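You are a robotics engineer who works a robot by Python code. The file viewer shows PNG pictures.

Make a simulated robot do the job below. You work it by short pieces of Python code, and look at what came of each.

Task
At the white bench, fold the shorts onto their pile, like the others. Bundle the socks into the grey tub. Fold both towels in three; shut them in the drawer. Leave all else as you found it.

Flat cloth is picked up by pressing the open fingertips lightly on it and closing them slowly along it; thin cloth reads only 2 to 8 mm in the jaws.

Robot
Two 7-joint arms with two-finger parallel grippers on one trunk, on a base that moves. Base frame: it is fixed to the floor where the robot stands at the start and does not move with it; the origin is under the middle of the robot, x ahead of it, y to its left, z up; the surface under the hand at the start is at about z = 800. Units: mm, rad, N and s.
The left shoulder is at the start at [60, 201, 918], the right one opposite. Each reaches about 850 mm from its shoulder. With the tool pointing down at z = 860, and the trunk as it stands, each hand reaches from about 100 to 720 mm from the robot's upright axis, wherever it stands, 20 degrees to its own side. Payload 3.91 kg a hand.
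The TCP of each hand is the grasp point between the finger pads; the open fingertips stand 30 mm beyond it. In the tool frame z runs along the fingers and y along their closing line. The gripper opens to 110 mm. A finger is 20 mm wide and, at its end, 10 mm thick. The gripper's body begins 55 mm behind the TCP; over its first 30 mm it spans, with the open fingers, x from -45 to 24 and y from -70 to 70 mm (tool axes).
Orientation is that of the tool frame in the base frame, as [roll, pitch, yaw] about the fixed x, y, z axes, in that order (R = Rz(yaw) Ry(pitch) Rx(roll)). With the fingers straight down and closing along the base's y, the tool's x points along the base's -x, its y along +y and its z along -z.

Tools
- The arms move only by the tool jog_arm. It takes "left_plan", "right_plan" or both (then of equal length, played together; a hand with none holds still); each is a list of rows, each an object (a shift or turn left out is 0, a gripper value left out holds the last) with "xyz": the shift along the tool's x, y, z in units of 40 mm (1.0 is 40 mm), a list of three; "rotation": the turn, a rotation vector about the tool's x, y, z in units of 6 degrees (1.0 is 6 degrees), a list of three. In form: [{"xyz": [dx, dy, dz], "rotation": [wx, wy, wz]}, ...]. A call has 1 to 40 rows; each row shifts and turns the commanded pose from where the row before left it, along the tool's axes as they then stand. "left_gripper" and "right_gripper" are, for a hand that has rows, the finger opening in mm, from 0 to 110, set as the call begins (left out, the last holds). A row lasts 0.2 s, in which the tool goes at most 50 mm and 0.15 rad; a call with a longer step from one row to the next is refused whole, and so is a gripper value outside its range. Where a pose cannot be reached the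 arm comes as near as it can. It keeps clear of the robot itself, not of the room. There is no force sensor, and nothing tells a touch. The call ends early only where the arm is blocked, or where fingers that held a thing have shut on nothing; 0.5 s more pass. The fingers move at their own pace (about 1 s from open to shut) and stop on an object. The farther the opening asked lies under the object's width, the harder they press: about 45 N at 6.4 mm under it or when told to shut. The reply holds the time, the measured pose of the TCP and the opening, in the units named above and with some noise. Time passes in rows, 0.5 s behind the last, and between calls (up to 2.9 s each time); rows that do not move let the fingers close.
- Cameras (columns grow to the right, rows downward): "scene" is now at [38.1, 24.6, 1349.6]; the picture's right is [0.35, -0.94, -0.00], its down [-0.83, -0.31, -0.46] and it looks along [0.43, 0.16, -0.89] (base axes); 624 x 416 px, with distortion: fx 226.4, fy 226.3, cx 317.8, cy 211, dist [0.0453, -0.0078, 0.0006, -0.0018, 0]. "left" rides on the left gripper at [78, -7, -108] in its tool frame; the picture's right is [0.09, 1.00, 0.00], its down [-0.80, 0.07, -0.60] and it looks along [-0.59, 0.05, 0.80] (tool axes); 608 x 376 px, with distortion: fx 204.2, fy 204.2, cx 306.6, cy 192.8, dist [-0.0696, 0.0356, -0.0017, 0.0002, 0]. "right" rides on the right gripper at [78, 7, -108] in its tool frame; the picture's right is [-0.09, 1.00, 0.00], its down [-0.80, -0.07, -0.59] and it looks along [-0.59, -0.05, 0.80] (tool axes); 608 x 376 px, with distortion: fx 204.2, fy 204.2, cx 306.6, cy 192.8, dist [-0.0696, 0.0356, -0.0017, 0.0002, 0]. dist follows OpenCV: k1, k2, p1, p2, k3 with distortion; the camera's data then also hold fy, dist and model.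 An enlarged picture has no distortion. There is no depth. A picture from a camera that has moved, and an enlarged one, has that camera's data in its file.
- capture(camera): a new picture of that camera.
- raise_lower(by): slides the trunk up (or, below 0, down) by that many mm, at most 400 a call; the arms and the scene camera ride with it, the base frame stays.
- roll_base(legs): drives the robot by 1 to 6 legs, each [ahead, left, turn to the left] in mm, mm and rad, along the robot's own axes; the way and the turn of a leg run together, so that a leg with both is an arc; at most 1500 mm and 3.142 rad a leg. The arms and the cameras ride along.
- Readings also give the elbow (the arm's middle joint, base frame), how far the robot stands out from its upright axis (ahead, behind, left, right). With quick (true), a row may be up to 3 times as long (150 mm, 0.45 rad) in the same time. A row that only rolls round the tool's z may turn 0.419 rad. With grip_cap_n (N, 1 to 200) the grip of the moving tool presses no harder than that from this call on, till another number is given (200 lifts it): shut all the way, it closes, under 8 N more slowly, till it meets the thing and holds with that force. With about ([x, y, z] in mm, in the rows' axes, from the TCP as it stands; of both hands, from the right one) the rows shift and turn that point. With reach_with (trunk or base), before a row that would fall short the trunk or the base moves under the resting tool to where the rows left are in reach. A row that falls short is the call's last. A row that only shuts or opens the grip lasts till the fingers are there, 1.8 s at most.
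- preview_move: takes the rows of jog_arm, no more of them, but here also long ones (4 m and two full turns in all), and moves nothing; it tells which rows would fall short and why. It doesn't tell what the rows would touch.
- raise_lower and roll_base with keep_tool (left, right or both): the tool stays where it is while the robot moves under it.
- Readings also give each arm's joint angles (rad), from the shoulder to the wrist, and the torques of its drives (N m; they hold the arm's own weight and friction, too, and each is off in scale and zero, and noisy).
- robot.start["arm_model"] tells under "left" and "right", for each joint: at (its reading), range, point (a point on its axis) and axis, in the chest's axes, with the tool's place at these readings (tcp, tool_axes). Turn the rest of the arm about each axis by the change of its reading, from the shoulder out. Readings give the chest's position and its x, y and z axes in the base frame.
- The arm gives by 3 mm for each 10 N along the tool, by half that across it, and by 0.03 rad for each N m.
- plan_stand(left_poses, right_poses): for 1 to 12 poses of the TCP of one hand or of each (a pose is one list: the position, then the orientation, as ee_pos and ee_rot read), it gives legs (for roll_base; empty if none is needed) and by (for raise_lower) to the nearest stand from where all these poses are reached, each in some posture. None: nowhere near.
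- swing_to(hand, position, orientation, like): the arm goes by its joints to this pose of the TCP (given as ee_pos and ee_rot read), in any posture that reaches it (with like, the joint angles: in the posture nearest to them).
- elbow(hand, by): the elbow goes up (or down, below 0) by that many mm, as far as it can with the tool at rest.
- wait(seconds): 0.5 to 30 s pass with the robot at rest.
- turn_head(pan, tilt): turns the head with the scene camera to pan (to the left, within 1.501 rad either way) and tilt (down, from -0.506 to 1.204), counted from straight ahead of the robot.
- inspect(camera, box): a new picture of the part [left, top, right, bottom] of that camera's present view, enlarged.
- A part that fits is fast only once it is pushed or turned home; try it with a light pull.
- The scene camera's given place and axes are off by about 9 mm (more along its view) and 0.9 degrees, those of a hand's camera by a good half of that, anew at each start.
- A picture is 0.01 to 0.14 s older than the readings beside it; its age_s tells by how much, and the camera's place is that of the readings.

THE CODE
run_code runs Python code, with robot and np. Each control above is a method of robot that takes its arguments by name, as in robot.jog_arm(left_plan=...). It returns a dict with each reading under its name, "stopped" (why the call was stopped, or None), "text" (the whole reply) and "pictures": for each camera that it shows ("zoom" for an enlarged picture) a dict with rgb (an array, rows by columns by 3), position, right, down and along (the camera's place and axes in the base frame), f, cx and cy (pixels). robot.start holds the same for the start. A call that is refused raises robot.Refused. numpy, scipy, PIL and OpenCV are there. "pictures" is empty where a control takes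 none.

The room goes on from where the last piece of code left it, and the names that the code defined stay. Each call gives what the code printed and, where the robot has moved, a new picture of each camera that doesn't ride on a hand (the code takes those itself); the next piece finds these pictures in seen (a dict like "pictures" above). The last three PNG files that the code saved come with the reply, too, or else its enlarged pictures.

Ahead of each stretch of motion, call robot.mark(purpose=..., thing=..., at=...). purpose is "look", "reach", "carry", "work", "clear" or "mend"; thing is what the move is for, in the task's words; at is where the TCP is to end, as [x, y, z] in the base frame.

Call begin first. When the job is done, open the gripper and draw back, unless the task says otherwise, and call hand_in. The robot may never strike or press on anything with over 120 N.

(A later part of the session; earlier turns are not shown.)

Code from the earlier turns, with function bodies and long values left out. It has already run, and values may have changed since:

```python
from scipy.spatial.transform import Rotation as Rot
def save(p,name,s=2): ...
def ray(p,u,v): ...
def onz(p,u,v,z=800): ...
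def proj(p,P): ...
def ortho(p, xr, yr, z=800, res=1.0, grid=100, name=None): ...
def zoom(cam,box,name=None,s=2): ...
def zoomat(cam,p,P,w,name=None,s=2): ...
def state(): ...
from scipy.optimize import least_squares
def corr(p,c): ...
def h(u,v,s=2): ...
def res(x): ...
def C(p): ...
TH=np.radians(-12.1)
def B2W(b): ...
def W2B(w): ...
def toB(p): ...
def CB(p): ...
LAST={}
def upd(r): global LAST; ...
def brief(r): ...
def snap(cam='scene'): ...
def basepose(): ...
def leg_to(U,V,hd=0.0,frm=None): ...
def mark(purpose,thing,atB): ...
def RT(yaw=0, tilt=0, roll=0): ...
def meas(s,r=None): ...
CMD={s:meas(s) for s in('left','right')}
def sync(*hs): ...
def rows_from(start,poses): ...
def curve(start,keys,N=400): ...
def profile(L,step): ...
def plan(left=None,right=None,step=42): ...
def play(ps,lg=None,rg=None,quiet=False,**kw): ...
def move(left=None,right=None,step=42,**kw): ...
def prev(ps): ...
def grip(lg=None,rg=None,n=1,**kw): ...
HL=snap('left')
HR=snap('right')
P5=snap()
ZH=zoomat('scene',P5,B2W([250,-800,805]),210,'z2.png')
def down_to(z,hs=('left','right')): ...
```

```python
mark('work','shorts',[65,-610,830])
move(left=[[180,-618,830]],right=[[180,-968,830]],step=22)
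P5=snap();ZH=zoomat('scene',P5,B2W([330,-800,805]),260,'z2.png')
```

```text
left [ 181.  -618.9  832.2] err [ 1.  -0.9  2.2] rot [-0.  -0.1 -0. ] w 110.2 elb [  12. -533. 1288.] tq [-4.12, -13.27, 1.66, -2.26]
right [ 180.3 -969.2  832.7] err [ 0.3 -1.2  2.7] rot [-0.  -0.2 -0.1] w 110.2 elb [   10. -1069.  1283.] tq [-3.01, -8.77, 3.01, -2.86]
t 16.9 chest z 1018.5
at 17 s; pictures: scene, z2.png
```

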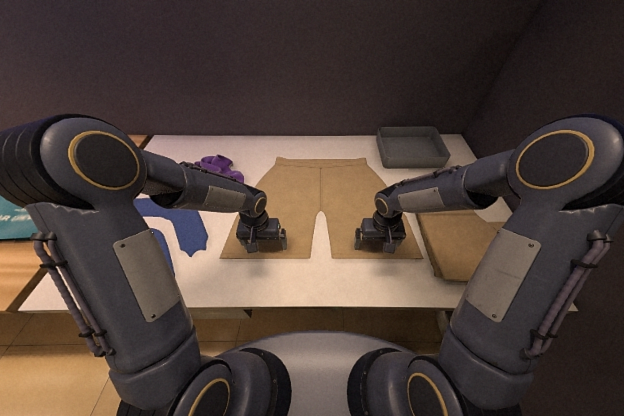

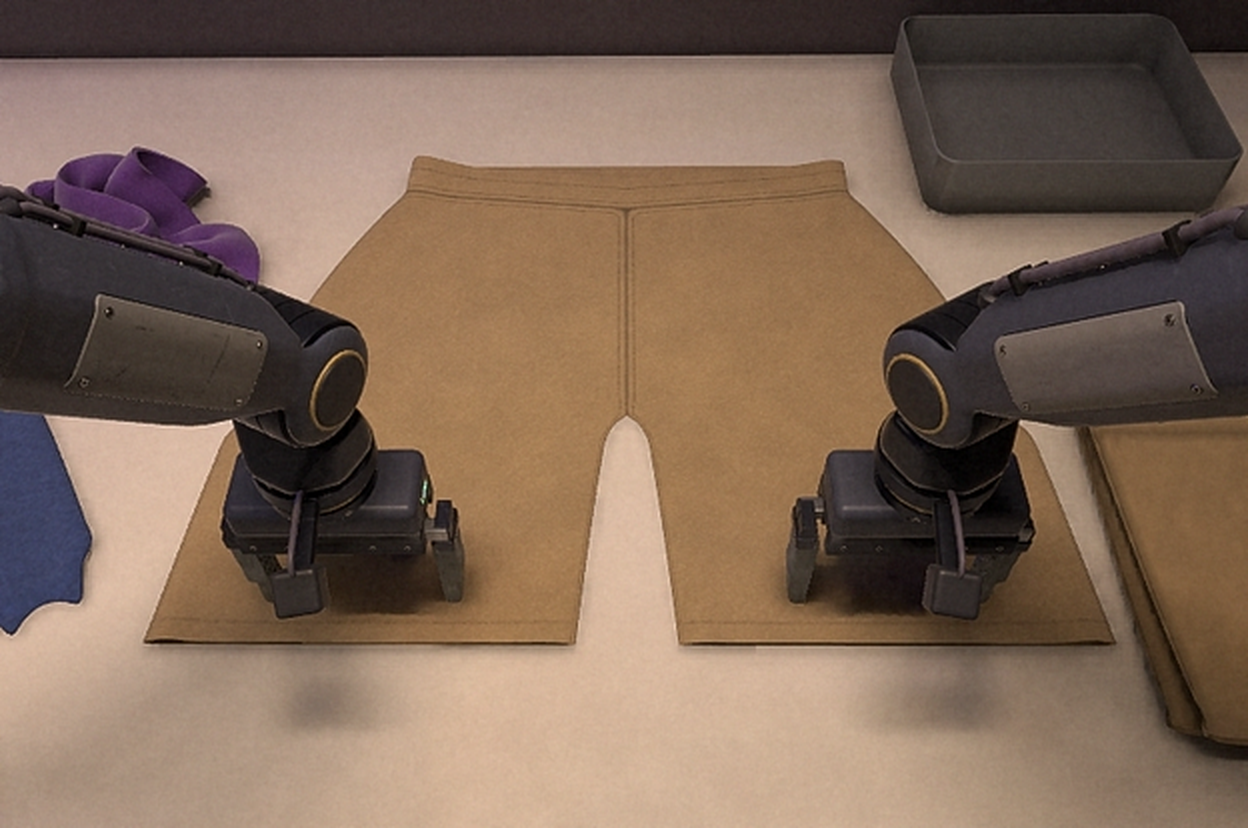

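```python
move(left=[[52,-600,830]],right=[[52,-950,830]],step=28)
P6=snap();ZH=zoomat('scene',P6,B2W([250,-790,805]),280,'z2.png')
AM=robot.start['arm_model']
def fk(s,q):
    m=AM[s]; R=np.eye(3); t=np.zeros(3); pts=[]; axs=[]
    for i in range(7):
        a=R@np.array(m['axis'][i]); c=R@np.array(m['point'][i])+t
        pts.append(c); axs.append(a)
        Ri=Rot.from_rotvec(a/np.linalg.norm(a)*(q[i]-m['at'][i])).as_matrix()
        R=Ri@R; t=Ri@(t-c)+c
    return R@np.array(m['tcp'])+t, R@np.array(m['tool_axes']).T, np.array(pts), np.array(axs)
def chestB(base=None,cz=None):
    b=basepose() if base is None else np.array(base,float); cz=LAST['chest position'][2] if cz is None else cz
    Rc=Rot.from_euler('z',b[2]).as_matrix()
    return np.array([b[0],b[1],cz])+Rc@[4,0,0],Rc
def ik(s,pose,q0,base=None,cz=None,qref=None):
    c,Rc=chestB(base,cz); p=Rc.T@(np.array(pose[0])-c); R=Rc.T@pose[1]
    lo,hi=np.array(AM[s]['range']).T; q=np.clip(np.array(q0,float),lo+.02,hi-.02)
    for it in range(60):
        t,S,pts,axs=fk(s,q)
        e=np.r_[p-t,300*Rot.from_matrix(R@S.T).as_rotvec()]
        if np.linalg.norm(e)<0.3: break
        J=np.r_[np.cross(axs,t-pts).T,300*axs.T]
        dq=J.T@np.linalg.solve(J@J.T+100*np.eye(6),e)
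        dq*=min(1,0.25/np.abs(dq).max()); q=np.clip(q+dq,lo+.02,hi-.02)
    t,S,pts,axs=fk(s,q)
    return q,np.linalg.norm(e),np.vstack([pts,t])@Rc.T+c
for s in('left','right'):
    q=LAST[s+'_joint angles']; t,S,pts,_=fk(s,q); c,Rc=chestB(); print(t@Rc.T+c,meas(s)[0],pts[3]@Rc.T+c)
```

```text
left [  52.9 -601.   832.4] err [ 0.9 -1.   2.4] rot [-0.  -0.1 -0. ] w 110.2 elb [ -52. -525. 1323.] tq [-3.25, -8.54, 0.75, -1.11]
right [  52.7 -951.2  832.7] err [ 0.7 -1.2  2.7] rot [-0.  -0.2 -0.1] w 110.2 elb [  -42. -1052.  1319.] tq [-1.46, -4.47, 1.88, -2.43]
t 18.7 chest z 1018.5
[  56.24035442 -604.33862742  833.66262197] [  52.94711744 -600.95252121  832.4       ] [ -48.5543029  -528.99697355 1323.1170322 ]
[  55.8304607  -954.38735501  833.71692661] [  52.65788883 -951.19438957  832.7       ] [  -38.35218275 -1055.59076549  1318.7947625 ]
at 19 s; pictures: scene, z2.png
```

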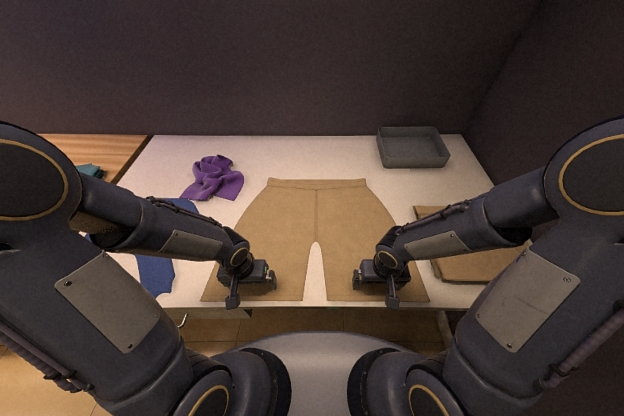

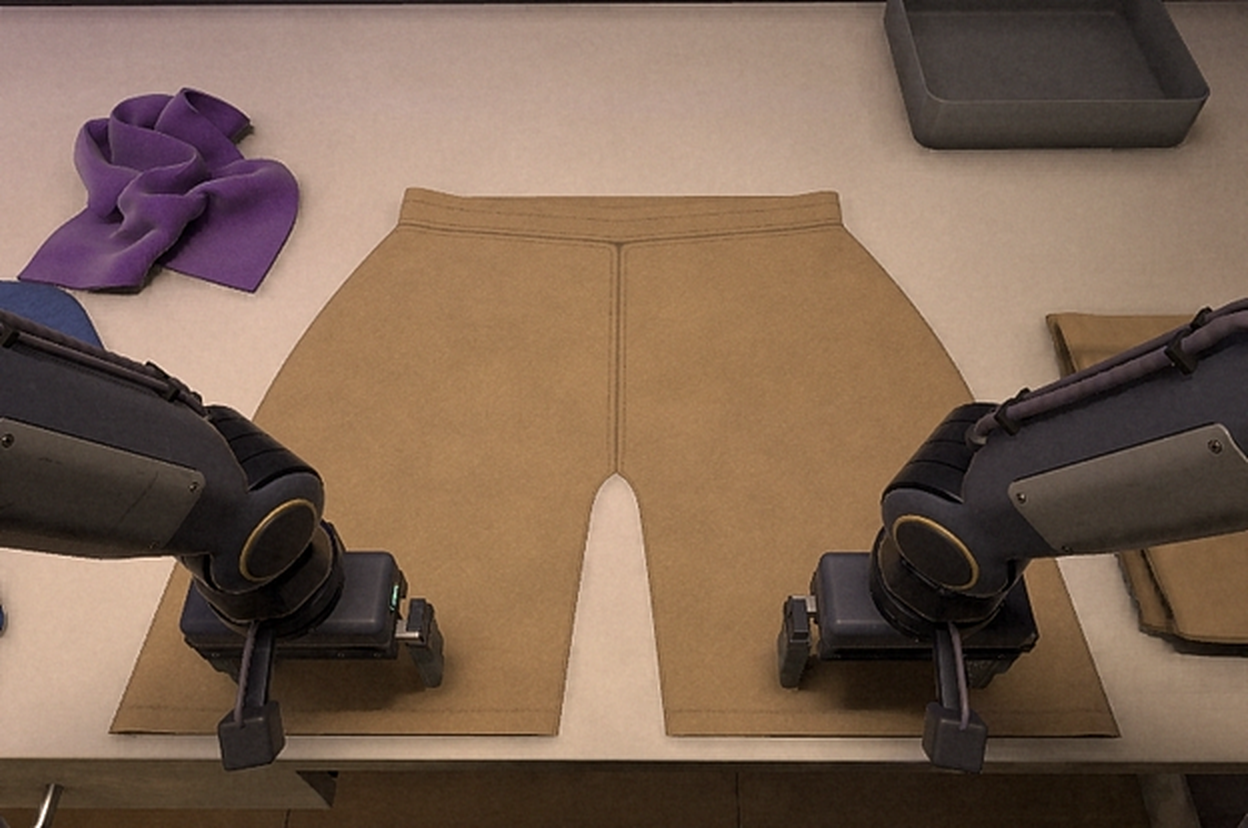

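```python
for z in (802,807): print(z,onz(CB(ZH),*h(426,686),z).round(1),onz(CB(ZH),*h(799,687),z).round(1))
ZH6=ZH
Za=zoomat('scene',P6,B2W([52,-660,805]),104,'z.png');Zb=zoomat('scene',P6,B2W([52,-890,805]),104,'z2.png')
for Z,P in((Za,[52.9-9,-656,802.4]),(Zb,[52.7-9,-896.2,802.7])): print(proj(CB(Z),P)*2+.5)
```

```text
802 [  44.5 -657.5  802. ] [  43.9 -897.3  802. ]
807 [  42.8 -658.5  807. ] [  42.2 -896.5  807. ]
[[611.89656304 473.41934304]]
[[690.63969306 479.62365368]]
at 19 s; pictures: z.png, z2.png
```

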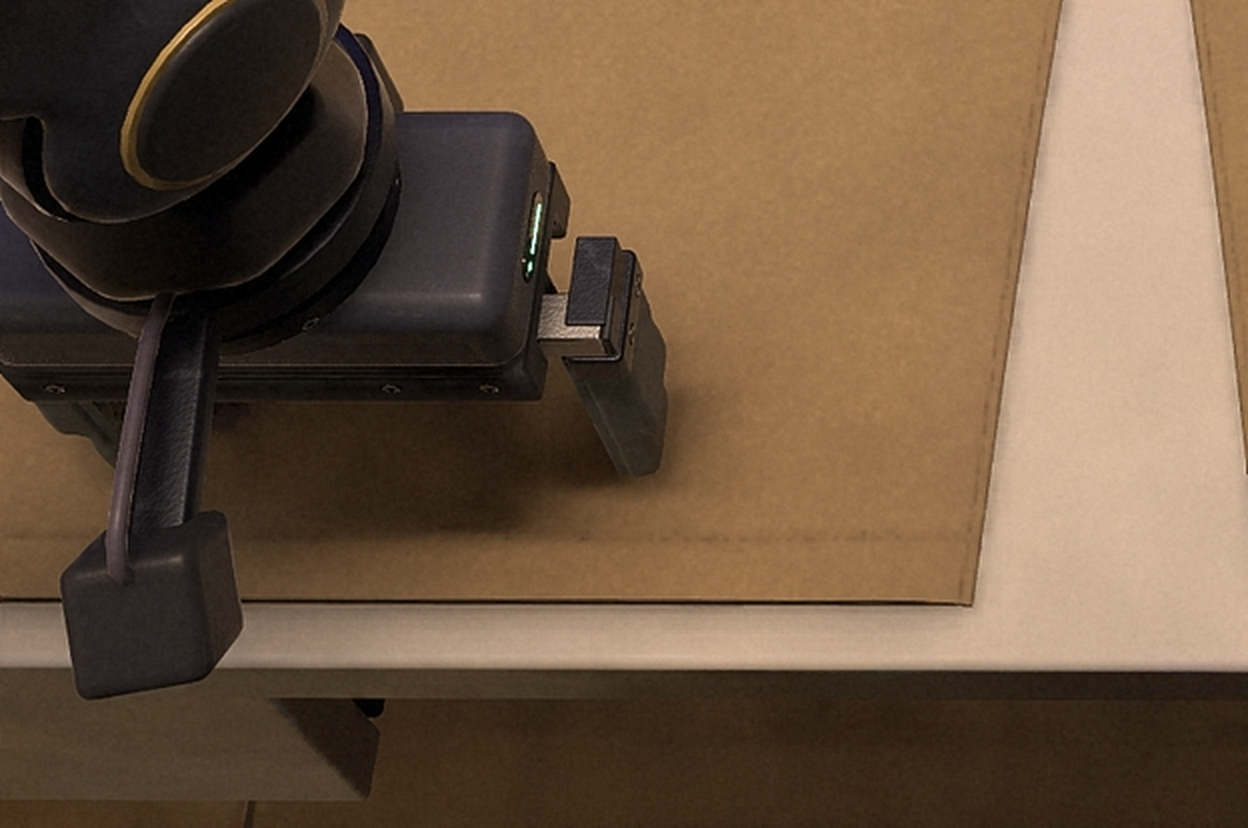

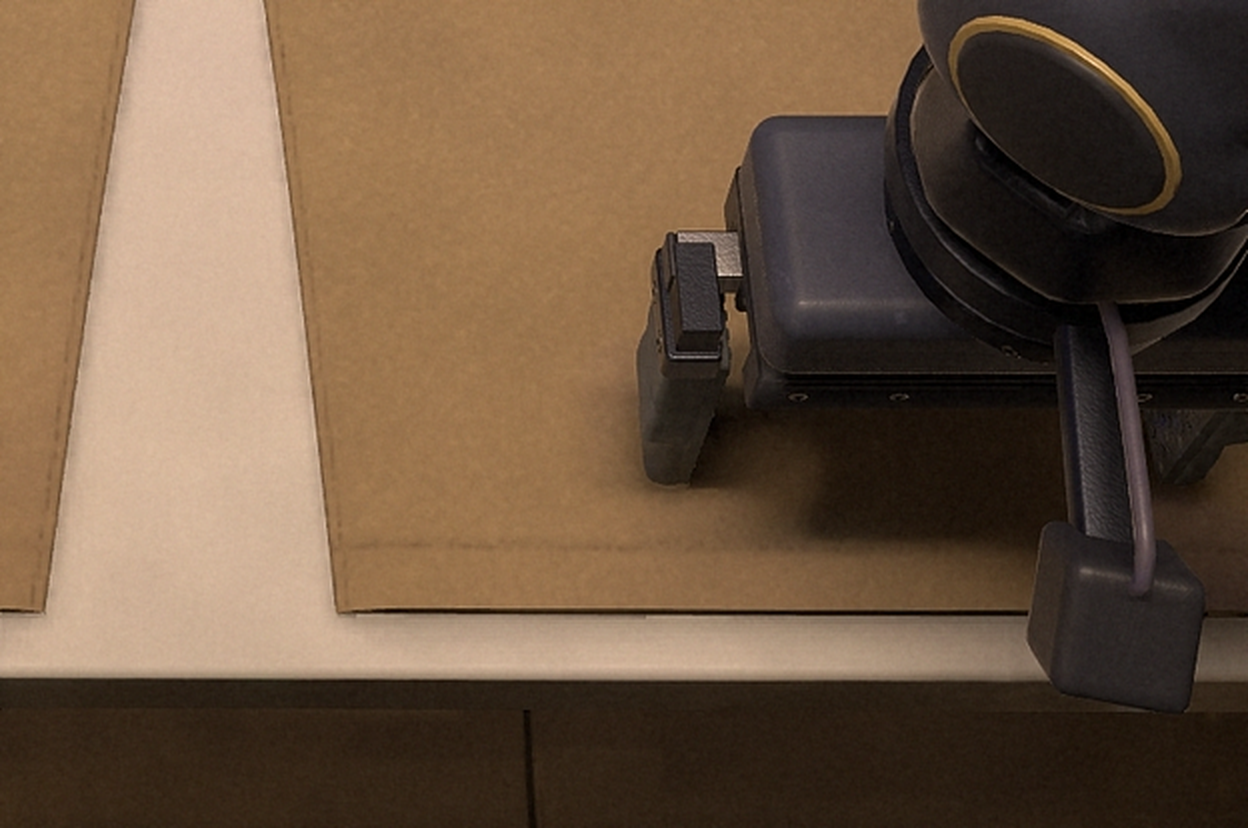

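```python
ZT=802.
for n,uv,z in [('hemLo',(109,733),803),('hemLi',(559,736),803),('hemRi',(666,737),803),('hemRo',(1120,738),803),('crotch',(616,473),803),('wL',(406,188),810),('wR',(836,191),810),('wL2',(399,223),806),('wR2',(843,226),806),('wC',(620,197),804),('tubNL',(915,140),803),('tubNR',(1180,146),803)]:
    print(n,onz(CB(ZH6),*h(*uv),z).round())
def tip(p,R): return (np.array(p,float)-30*R[:,2],R)
def tipof(pose): return pose[0]+30*pose[1][:,2]
def shifted(pose,base):
    b=basepose(); Rz=Rot.from_euler('z',b[2]-base[2]).as_matrix()
    return (Rz@(pose[0]-[base[0],base[1],0])+[b[0],b[1],0],Rz@pose[1])
print(RT(0,0,20)[:,2],RT(0,25,20)[:,2])
b0=(-228,-700,0); b1=(-228,-980,0)
Ls=[(CMD['left'][0]+[0,0,40],RT()),shifted(tip([45,-480,802],RT()),b0),shifted(tip([45,-640,980],RT()),b0),shifted(tip([45,-1020,900],RT()),b1),shifted(tip([45,-1070,815],RT()),b1)]
Rs=[(CMD['right'][0]+[0,0,40],RT()),shifted(tip([478,-595,802],RT(0,30)),b0),shifted(tip([478,-637,880],RT(0,30)),b0),shifted(tip([478,-940,850],RT(0,25,-20)),b1),shifted(tip([478,-960,812],RT(0,25,-20)),b1)]
print([p[1][:,2].round(2) for p in Rs])
r=prev({'left':Ls,'right':Rs}); print(r.keys())
```

```text
hemLo [  15. -462.  803.]
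hemLi [  13. -745.  803.]
hemRi [  12. -811.  803.]
hemRo [   12. -1092.   803.]
crotch [ 201. -778.  803.]
wL [ 497. -584.  810.]
wR [ 490. -975.  810.]
wL2 [ 456. -582.  806.]
wR2 [ 450. -977.  806.]
wC [ 490. -779.  804.]
tubNL [  567. -1061.   803.]
tubNR [  556. -1310.   803.]
[ 0.         -0.34202014 -0.93969262] [ 0.39713126 -0.34202014 -0.85165074]
[array([ 0.,  0., -1.]), array([ 0.5 ,  0.  , -0.87]), array([ 0.5 ,  0.  , -0.87]), array([ 0.4 ,  0.34, -0.85]), array([ 0.4 ,  0.34, -0.85])]
every row is in reach
dict_keys(['stopped', 'text', 'every row is in reach', 'pictures'])
at 19 s; pictures: scene
```

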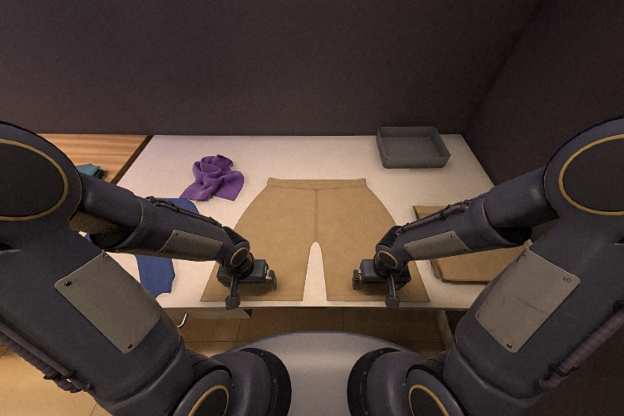

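```python
for b1v,rl in((-980,-15),(-930,-15),(-880,0),(-800,0)):
    b1=(-228,b1v,0)
    L2=Ls[:3]+[shifted(tip([45,-1020,900],RT(0,0,rl)),b1),shifted(tip([45,-1070,815],RT(0,0,rl)),b1)]
    R2=Rs[:3]+[shifted(tip([478,-940,850],RT(0,25,-20)),b1),shifted(tip([478,-960,812],RT(0,25,-20)),b1)]
    print(b1v,rl); prev({'left':L2,'right':R2})
```

```text
-980 -15
left hand would fall short: row 5 (row 5: the arm would meet the other arm; short by 68.0 mm and 0.0 rad; the last pose is in reach with the trunk moved by -350.0 mm; with reach_with the robot looks for a place from which the rows are in reach)
-930 -15
left hand would fall short: row 4, 5 (row 4: the arm would meet the other arm; short by 11.0 mm and 0.017 rad; no clear posture reaches the last pose from here; it does with the base 71.0 mm ahead and -71.0 to the left and the trunk moved by -150.0; with reach_with the robot looks for a place from which the rows are in reach)
-880 0
left hand would fall short: row 5 (row 5: the arm would meet the other arm; short by 49.0 mm and 0.0 rad; no clear posture reaches the last pose from here; it does with the base -71.0 mm ahead and 71.0 to the left and the trunk moved by -150.0; with reach_with the robot looks for a place from which the rows are in reach)
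-800 0
left hand would fall short: row 4, 5 (row 4: the arm would meet the other arm; short by 70.0 mm and 0.0 rad; no clear posture reaches the last pose from here; it does with the base -100.0 mm ahead and 0.0 to the left and the trunk moved by -150.0; it does with the tool turned by [-0.436, -0.279, 0.0] rad about the base axes; with reach_with the robot looks for a place from which the rows are in reach)
at 19 s; pictures: scene
```

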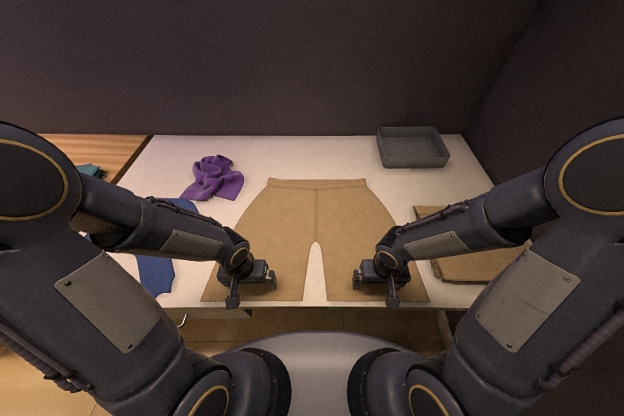

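```python
b0=(-228,-715,0)
mark('reach','shorts',[470,-602,830])
RW=RT(0,30)
Lp=shifted(tip([45,-485,850],RT()),b0); Rp=shifted(tip([470,-602,850],RW),b0)
move(left=[CMD['left'][0]+[0,3,35],Lp],right=[CMD['right'][0]+[5,3,45],(np.array([250,-830,915]),RT(0,15)),Rp],lg=56,rg=56,step=46)
def roll(U,V,hd=0.0,keep=None,quiet=False):
    b=basepose(); lg=leg_to(U,V,hd)
    r=upd(robot.roll_base(legs=[lg],**({'keep_tool':keep} if keep else {})))
    b2=basepose(); Rz=Rot.from_euler('z',b2[2]-b[2]).as_matrix()
    for s in CMD:
        if keep in(s,'both'): continue
        CMD[s]=(Rz@(CMD[s][0]-[b[0],b[1],0])+[b2[0],b2[1],0],Rz@CMD[s][1])
    if not quiet:
        print('base',b2.round(3),'stopped',r['stopped'],'t',r['time'],r['stands out'])
        for s in CMD: print(s,meas(s)[0].round(1),'err',(meas(s)[0]-CMD[s][0]).round(1))
    return r
roll(*b0)
HL=snap('left');HR=snap('right'); save(HL,'l.png'); save(HR,'r.png')
P7=snap();ZH=zoomat('scene',P7,B2W([250,-720,805]),300,'z2.png')
```

```text
left [  29.2 -563.1  881. ] err [-0.1 -0.   1. ] rot [-0.1  0.1 -0. ] w 56.1 elb [-141. -484. 1337.] tq [-3.27, -5.94, 2.12, -4.24]
right [ 438.6 -680.3  876.8] err [-0.7 -0.3  0.8] rot [-0.2  0.2 -0.2] w 56.4 elb [  96. -858. 1150.] tq [-5.35, -18.27, 1.71, -7.33]
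t 22.7 chest z 1018.7
base [-230.214 -713.202    0.   ] stopped None t 24.1 [710.0, 290.0, 370.0, 300.0]
left [  45.4 -486.8  880.9] err [ 2.1 -3.1  0.9]
right [ 455.1 -604.4  876.5] err [ 2.  -3.   0.5]
at 24 s; pictures: scene, l.png, r.png, z2.png
```

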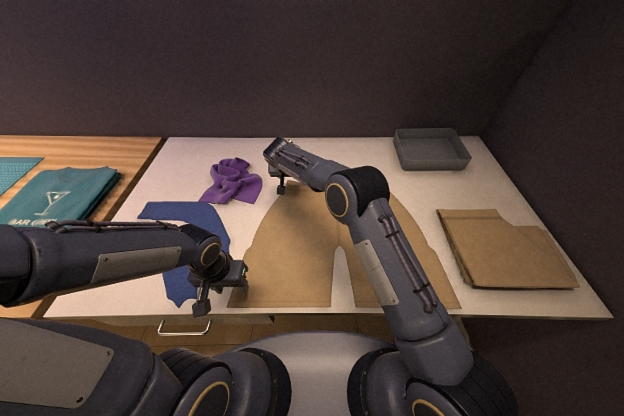

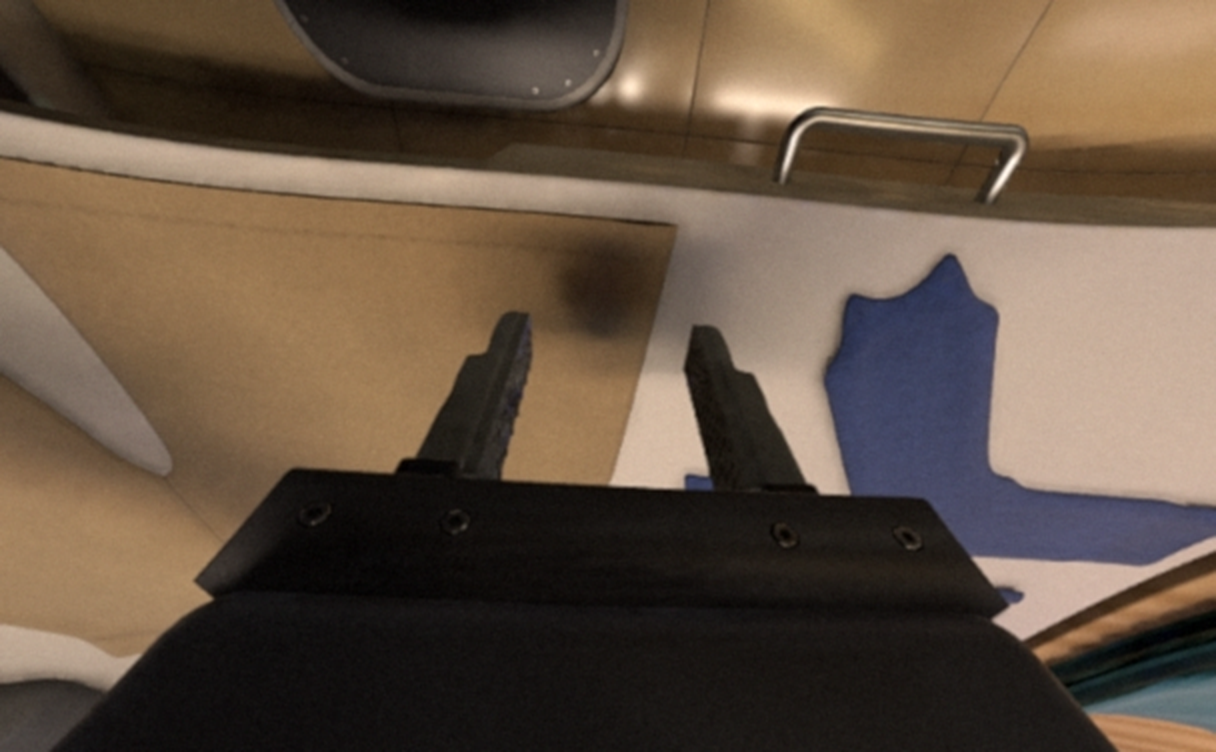

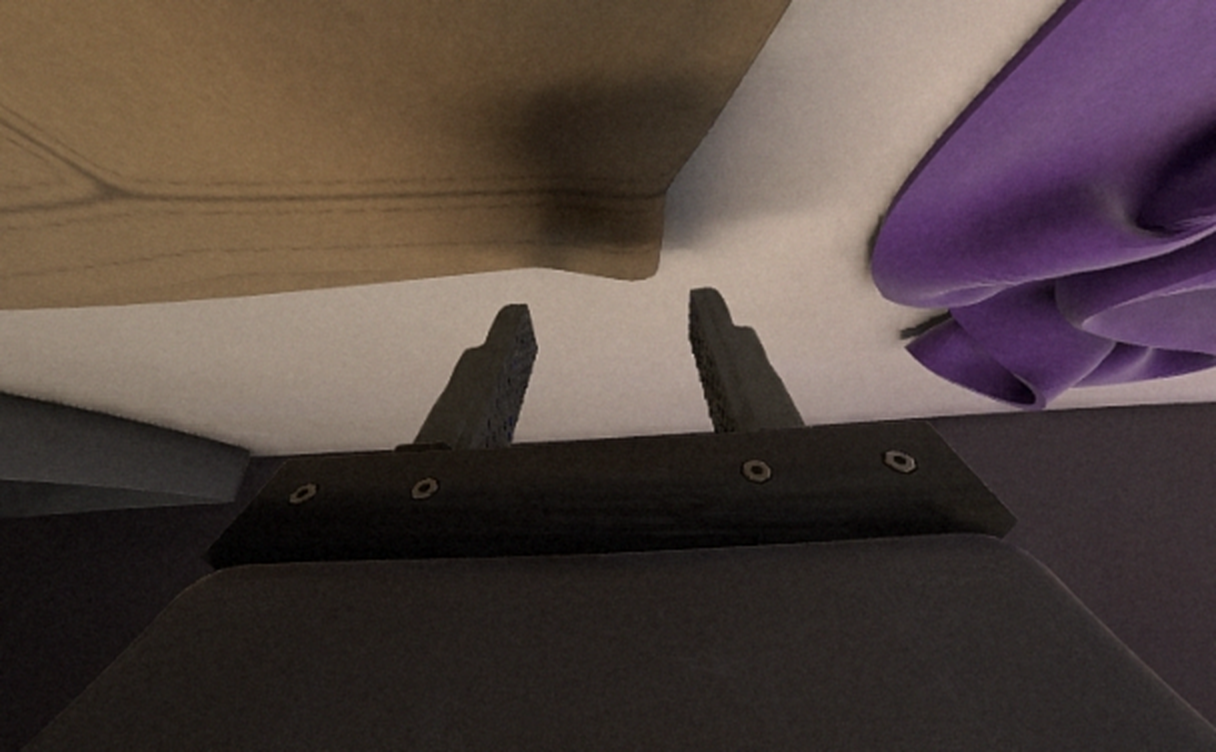

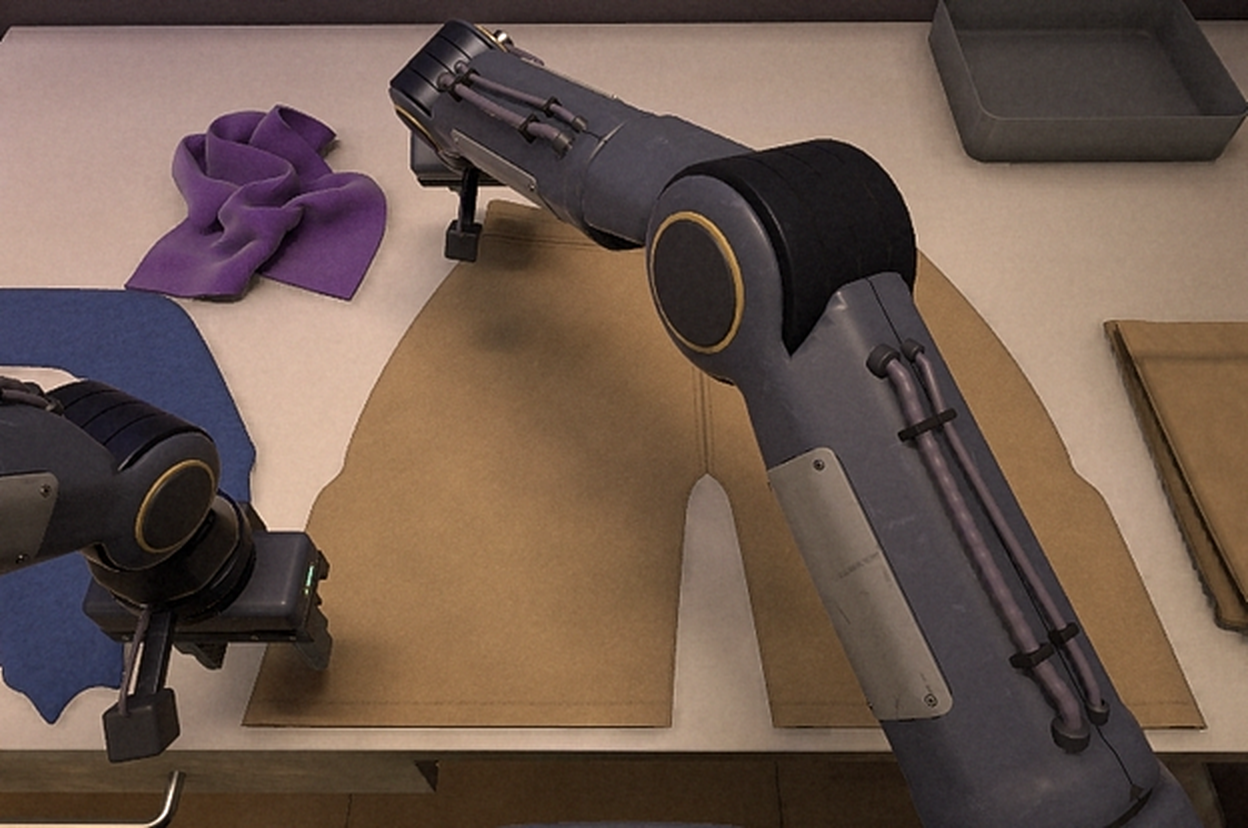

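```python
def basepose():
    c=W2B(LAST['chest position']); ax=np.array(LAST['chest axes'])[0]; hd=np.arctan2(ax[1],ax[0])-TH
    return np.array([c[0]-2*np.cos(hd),c[1]-2*np.sin(hd),hd])
print(basepose())
def sync(*hs):
    for s in hs or ('left','right'):
        p,R=meas(s); CMD[s]=(p-[0,0,0.8],R)
sync()
CH={}
SB=lambda uv,z=803: onz(CB(ZH),*h(*uv),z)
obs={'left':(HL,[((455,308),(9,-55)),((766,331),(9,55)),((528,313),(9,-28)),((693,325),(9,28)),((460,352),(-10,-55)),((752,372),(-10,55)),((685,370),(-10,28))],[((677,225),SB((243,725))),((170,472),SB((707,473))),((950,254),SB((52,724)))]),
'right':(HR,[((456,311),(9,-55)),((768,283),(9,55)),((526,304),(9,-28)),((690,290),(9,28)),((470,353),(-10,-55)),((762,328),(-10,55)),((537,348),(-10,-28)),((689,335),(-10,28))],[((665,195),[456,-582,806]),((110,190),onz(CB(ZH6),*h(619,243),804))])}
for s,(H,fo,wo) in obs.items():
    p,R=meas(s)
    def rs(c):
        q=toB(corr(H,c)); o=[]
        for uv,(x,y) in fo: o+=list(proj(q,p+R@[x,y,29.5])[0]-h(*uv))
        for uv,P in wo: o+=list((proj(q,P)[0]-h(*uv))/2)
        return np.r_[o,c[:3]/5,c[3:]/0.01]
    so=least_squares(rs,np.zeros(6),x_scale=[1,1,1,.002,.002,.002]); CH[s]=so.x; print(s,so.x.round(4),rs(so.x).round(1))
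def HB(s,p): return toB(corr(p,CH[s]))
print(onz(HB('left',HL),*h(677,225),803),onz(HB('left',HL),*h(660,300),803),onz(HB('right',HR),*h(665,195),806),onz(HB('right',HR),*h(657,275),808))
```

```text
[-2.29218078e+02 -7.11429031e+02 -2.93957054e-03]
left [ 1.7704e+00 -3.4591e+00  9.5455e+00 -3.5000e-03 -8.9000e-03  2.4000e-03] [-0.2 -0.4 -0.2 -0.3  2.1 -0.2 -0.8 -0.2  1.   0.7 -0.6  0.9 -1.5 -0.6
 -0.3 -0.  -1.1  0.6  1.6 -0.1  0.4 -0.7  1.9 -0.4 -0.9  0.2]
right [ 3.1854e+00  5.3823e+00  9.0967e+00 -3.3000e-03 -8.8000e-03  3.1000e-03] [-0.4 -0.7 -0.3 -0.4  1.3 -0.7 -0.7 -0.7  0.5  0.7 -0.4  1.4  1.2  0.3
 -0.5  0.8 -0.6 -0.6 -0.6 -0.   0.6  1.1  1.8 -0.3 -0.9  0.3]
[  15.21788294 -461.75141094  803.        ] [  49.68397665 -463.99199582  803.        ] [ 457.25189331 -581.06058834  806.        ] [ 501.41395392 -584.09036632  808.        ]
at 24 s; pictures: none, as the robot has not moved
```

```python
def basepose():
    c=W2B(LAST['chest position']); hd=LAST['robot x, y, heading'][2]-TH
    return np.array([c[0]-2*np.cos(hd),c[1]-2*np.sin(hd),hd])
move(left=[tip([45,-484,815],RT()),tip([45,-484,799.5],RT())],right=[tip([474,-602,820],RW),tip([474,-602,803],RW)],step=25)
a=zoom('left',[180,100,430,255],'l.png');a=zoom('right',[180,90,430,245],'r.png')
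```

```text
left [  44.4 -484.4  832. ] err [-0.6 -0.4  2.5] rot [-0.3  0.  -0.1] w 56.1 elb [ -58. -425. 1327.] tq [-3.18, -7.53, 1.46, -2.49]
right [ 459.3 -602.4  833.7] err [ 0.3 -0.4  4.7] rot [-0.1 -0.4  0.2] w 56.4 elb [ 119. -774. 1125.] tq [-4.83, -13.17, 2.05, -4.8]
t 25.6 chest z 1019.0
at 26 s; pictures: scene, l.png, r.png
```

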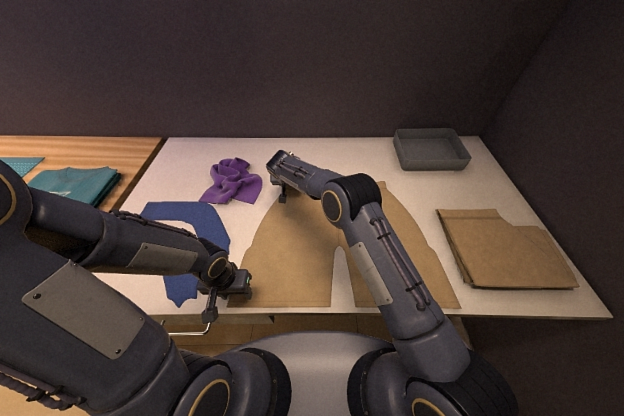

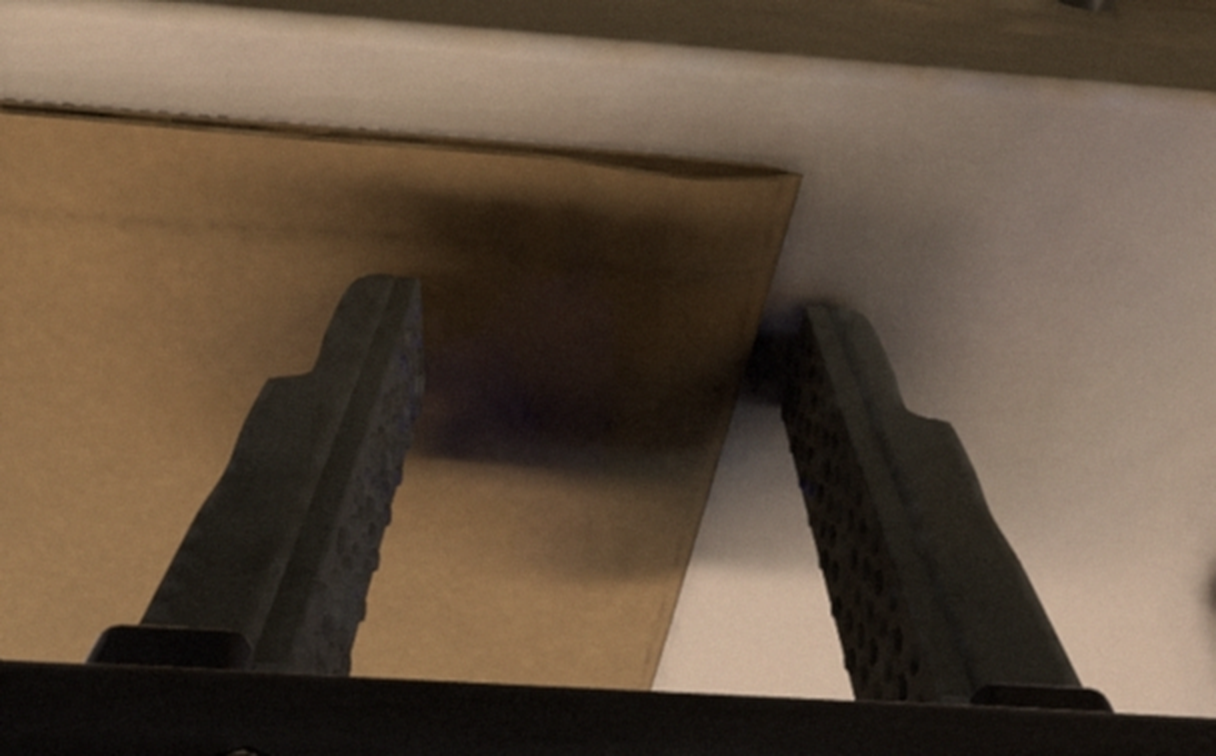

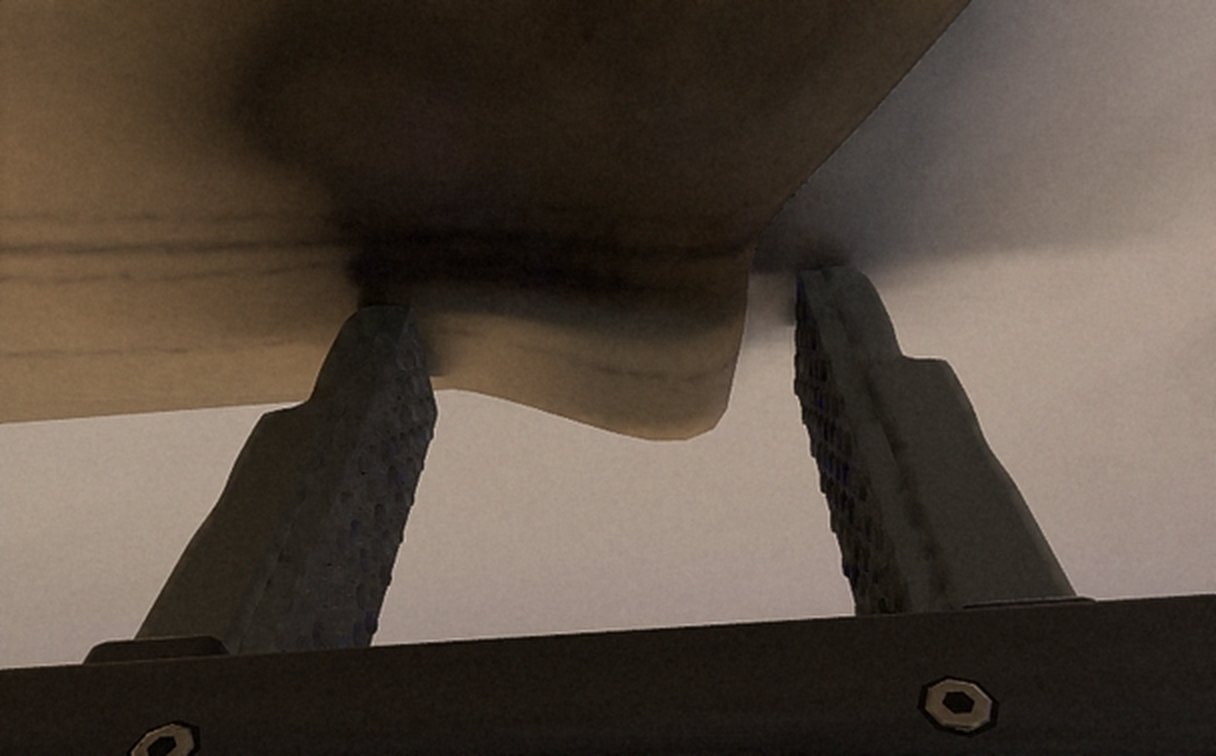

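```python
mark('work','shorts',[45,-484,830])
CR=(CMD['right'][0]+[0,0,1.5],CMD['right'][1])
play({'left':[CMD['left']]*6,'right':[CR]*6},lg=0,rg=0,grip_cap_n=7)
a=zoom('left',[180,100,430,255],'l.png');a=zoom('right',[180,90,430,245],'r.png')
P7=snap();ZH=zoomat('scene',P7,B2W([250,-720,805]),300,'z2.png')
```

```text
left [  45.3 -484.8  832.2] err [ 0.3 -0.8  2.7] rot [-0.  -0.2 -0.1] w 15.3 elb [ -58. -427. 1327.] tq [-3.84, -6.71, 0.99, -1.73]
right [ 458.9 -602.2  833.9] err [-0.1 -0.2  3.4] rot [-0.2 -0.3 -0.1] w 11.6 elb [ 119. -773. 1124.] tq [-5.1, -14.99, 2.0, -5.77]
t 29.2 chest z 1018.7
at 30 s; pictures: scene, l.png, r.png, z2.png
```

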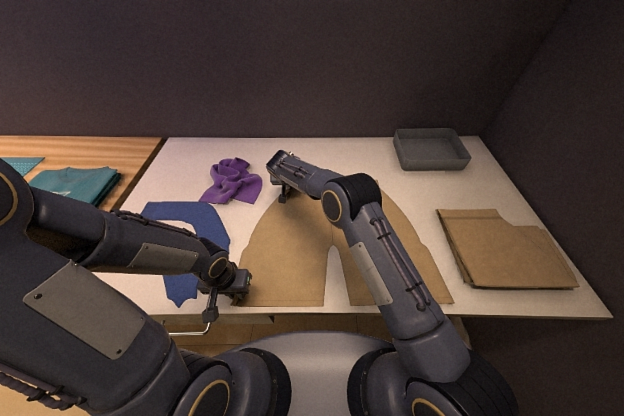

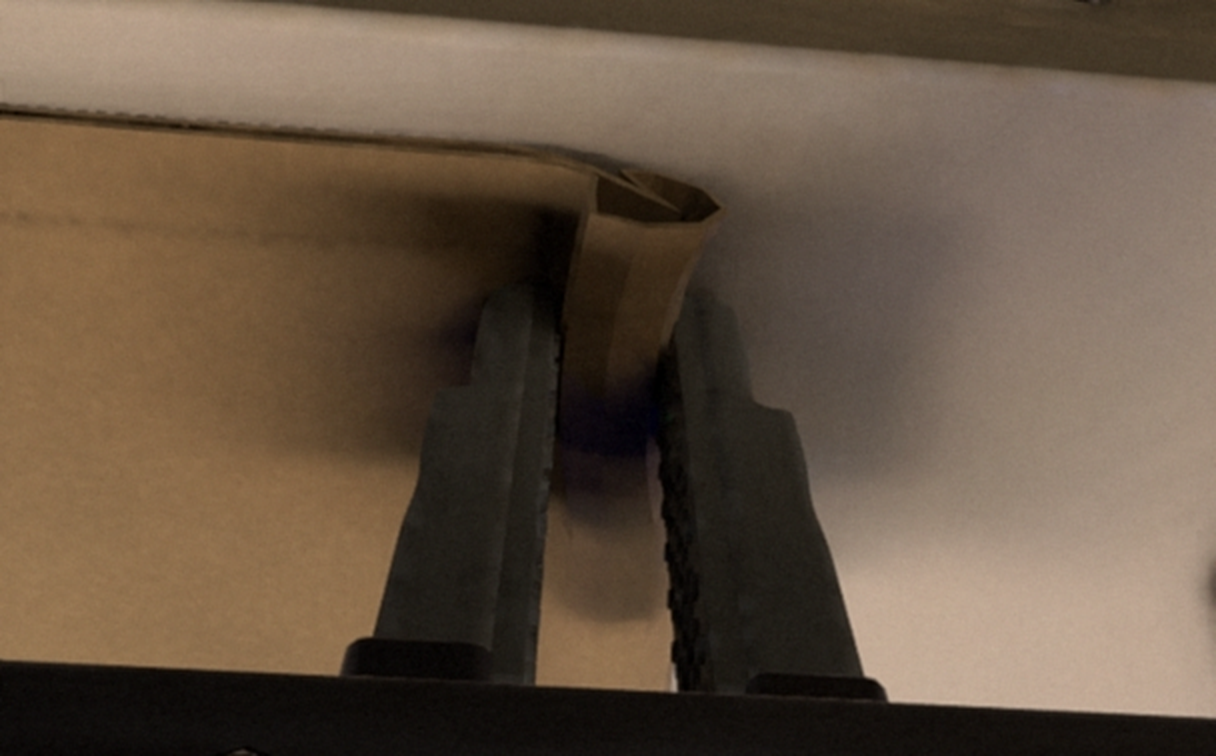

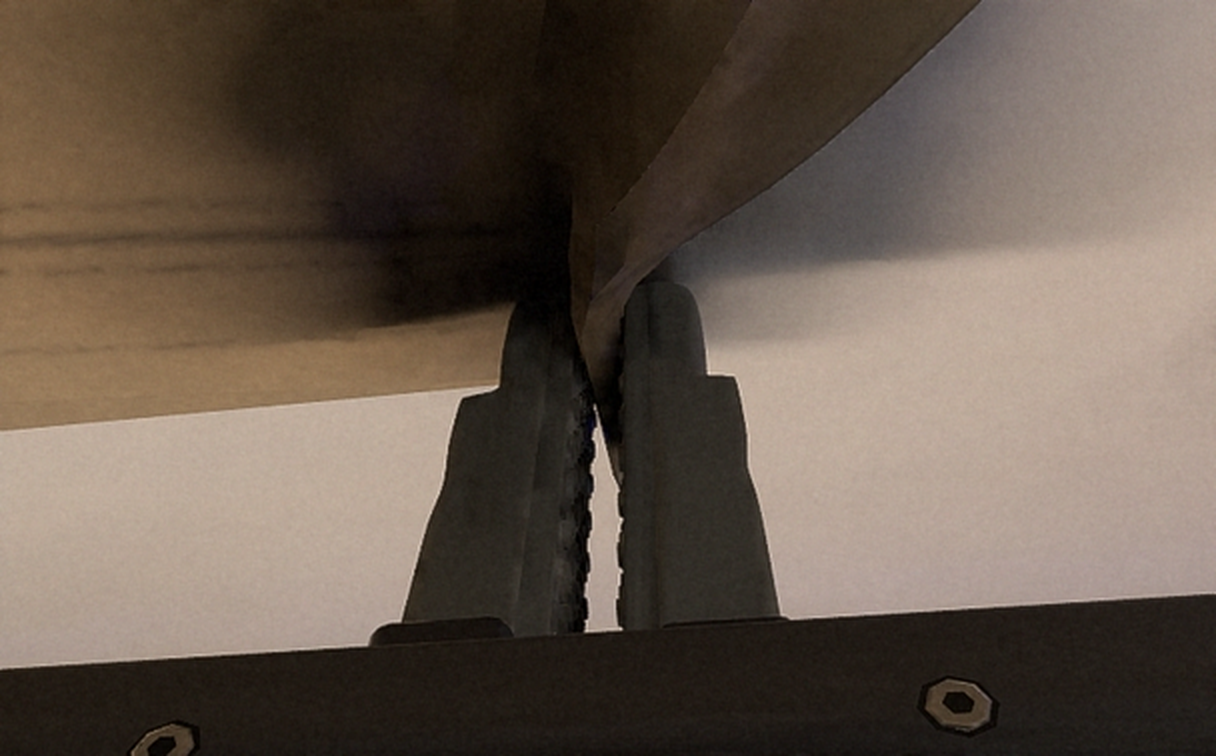

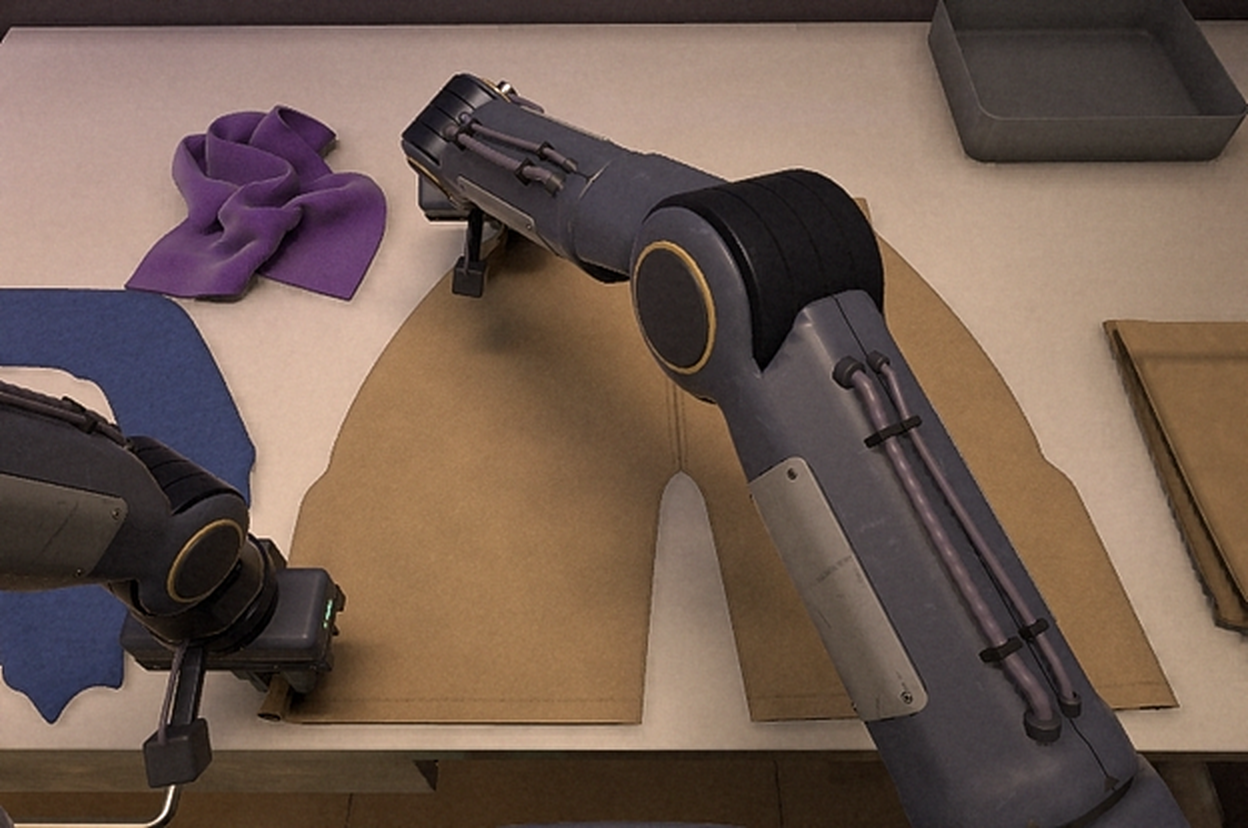

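```python
play({'left':[(CMD['left'][0]+[0,0,1],CMD['left'][1])]*2,'right':[CMD['right']]*2},lg=0,rg=0,grip_cap_n=45)
for n,uv,z in [('hemLi',(641,723),803),('hemRi',(751,720),803),('hemRo',(1180,706),803),('crotch',(682,471),803),('wR',(868,199),808),('wR2',(875,234),806),('notch',(1047,459),803)]:
    print(n,SB(uv,z).round())
a=zoom('left',[180,100,430,255],'l.png');a=zoom('right',[180,90,430,245],'r.png')
```

```text
left [  45.  -484.4  834.1] err [ 0.  -0.4  3.6] rot [-0.1 -0.1 -0.1] w 9.9 elb [ -61. -425. 1327.] tq [-3.28, -5.76, 0.44, -1.97]
right [ 458.5 -602.5  834.1] err [-0.5 -0.5  3.6] rot [ 0.1 -0.5 -0. ] w 4.4 elb [ 119. -774. 1126.] tq [-4.7, -15.26, 1.29, -6.1]
t 30.8 chest z 1018.8
hemLi [  16. -724.  803.]
hemRi [  18. -797.  803.]
hemRo [   26. -1080.   803.]
crotch [ 204. -759.  803.]
wR [ 498. -950.  808.]
wR2 [ 453. -950.  806.]
notch [  213. -1045.   803.]
at 31 s; pictures: scene, l.png, r.png
```

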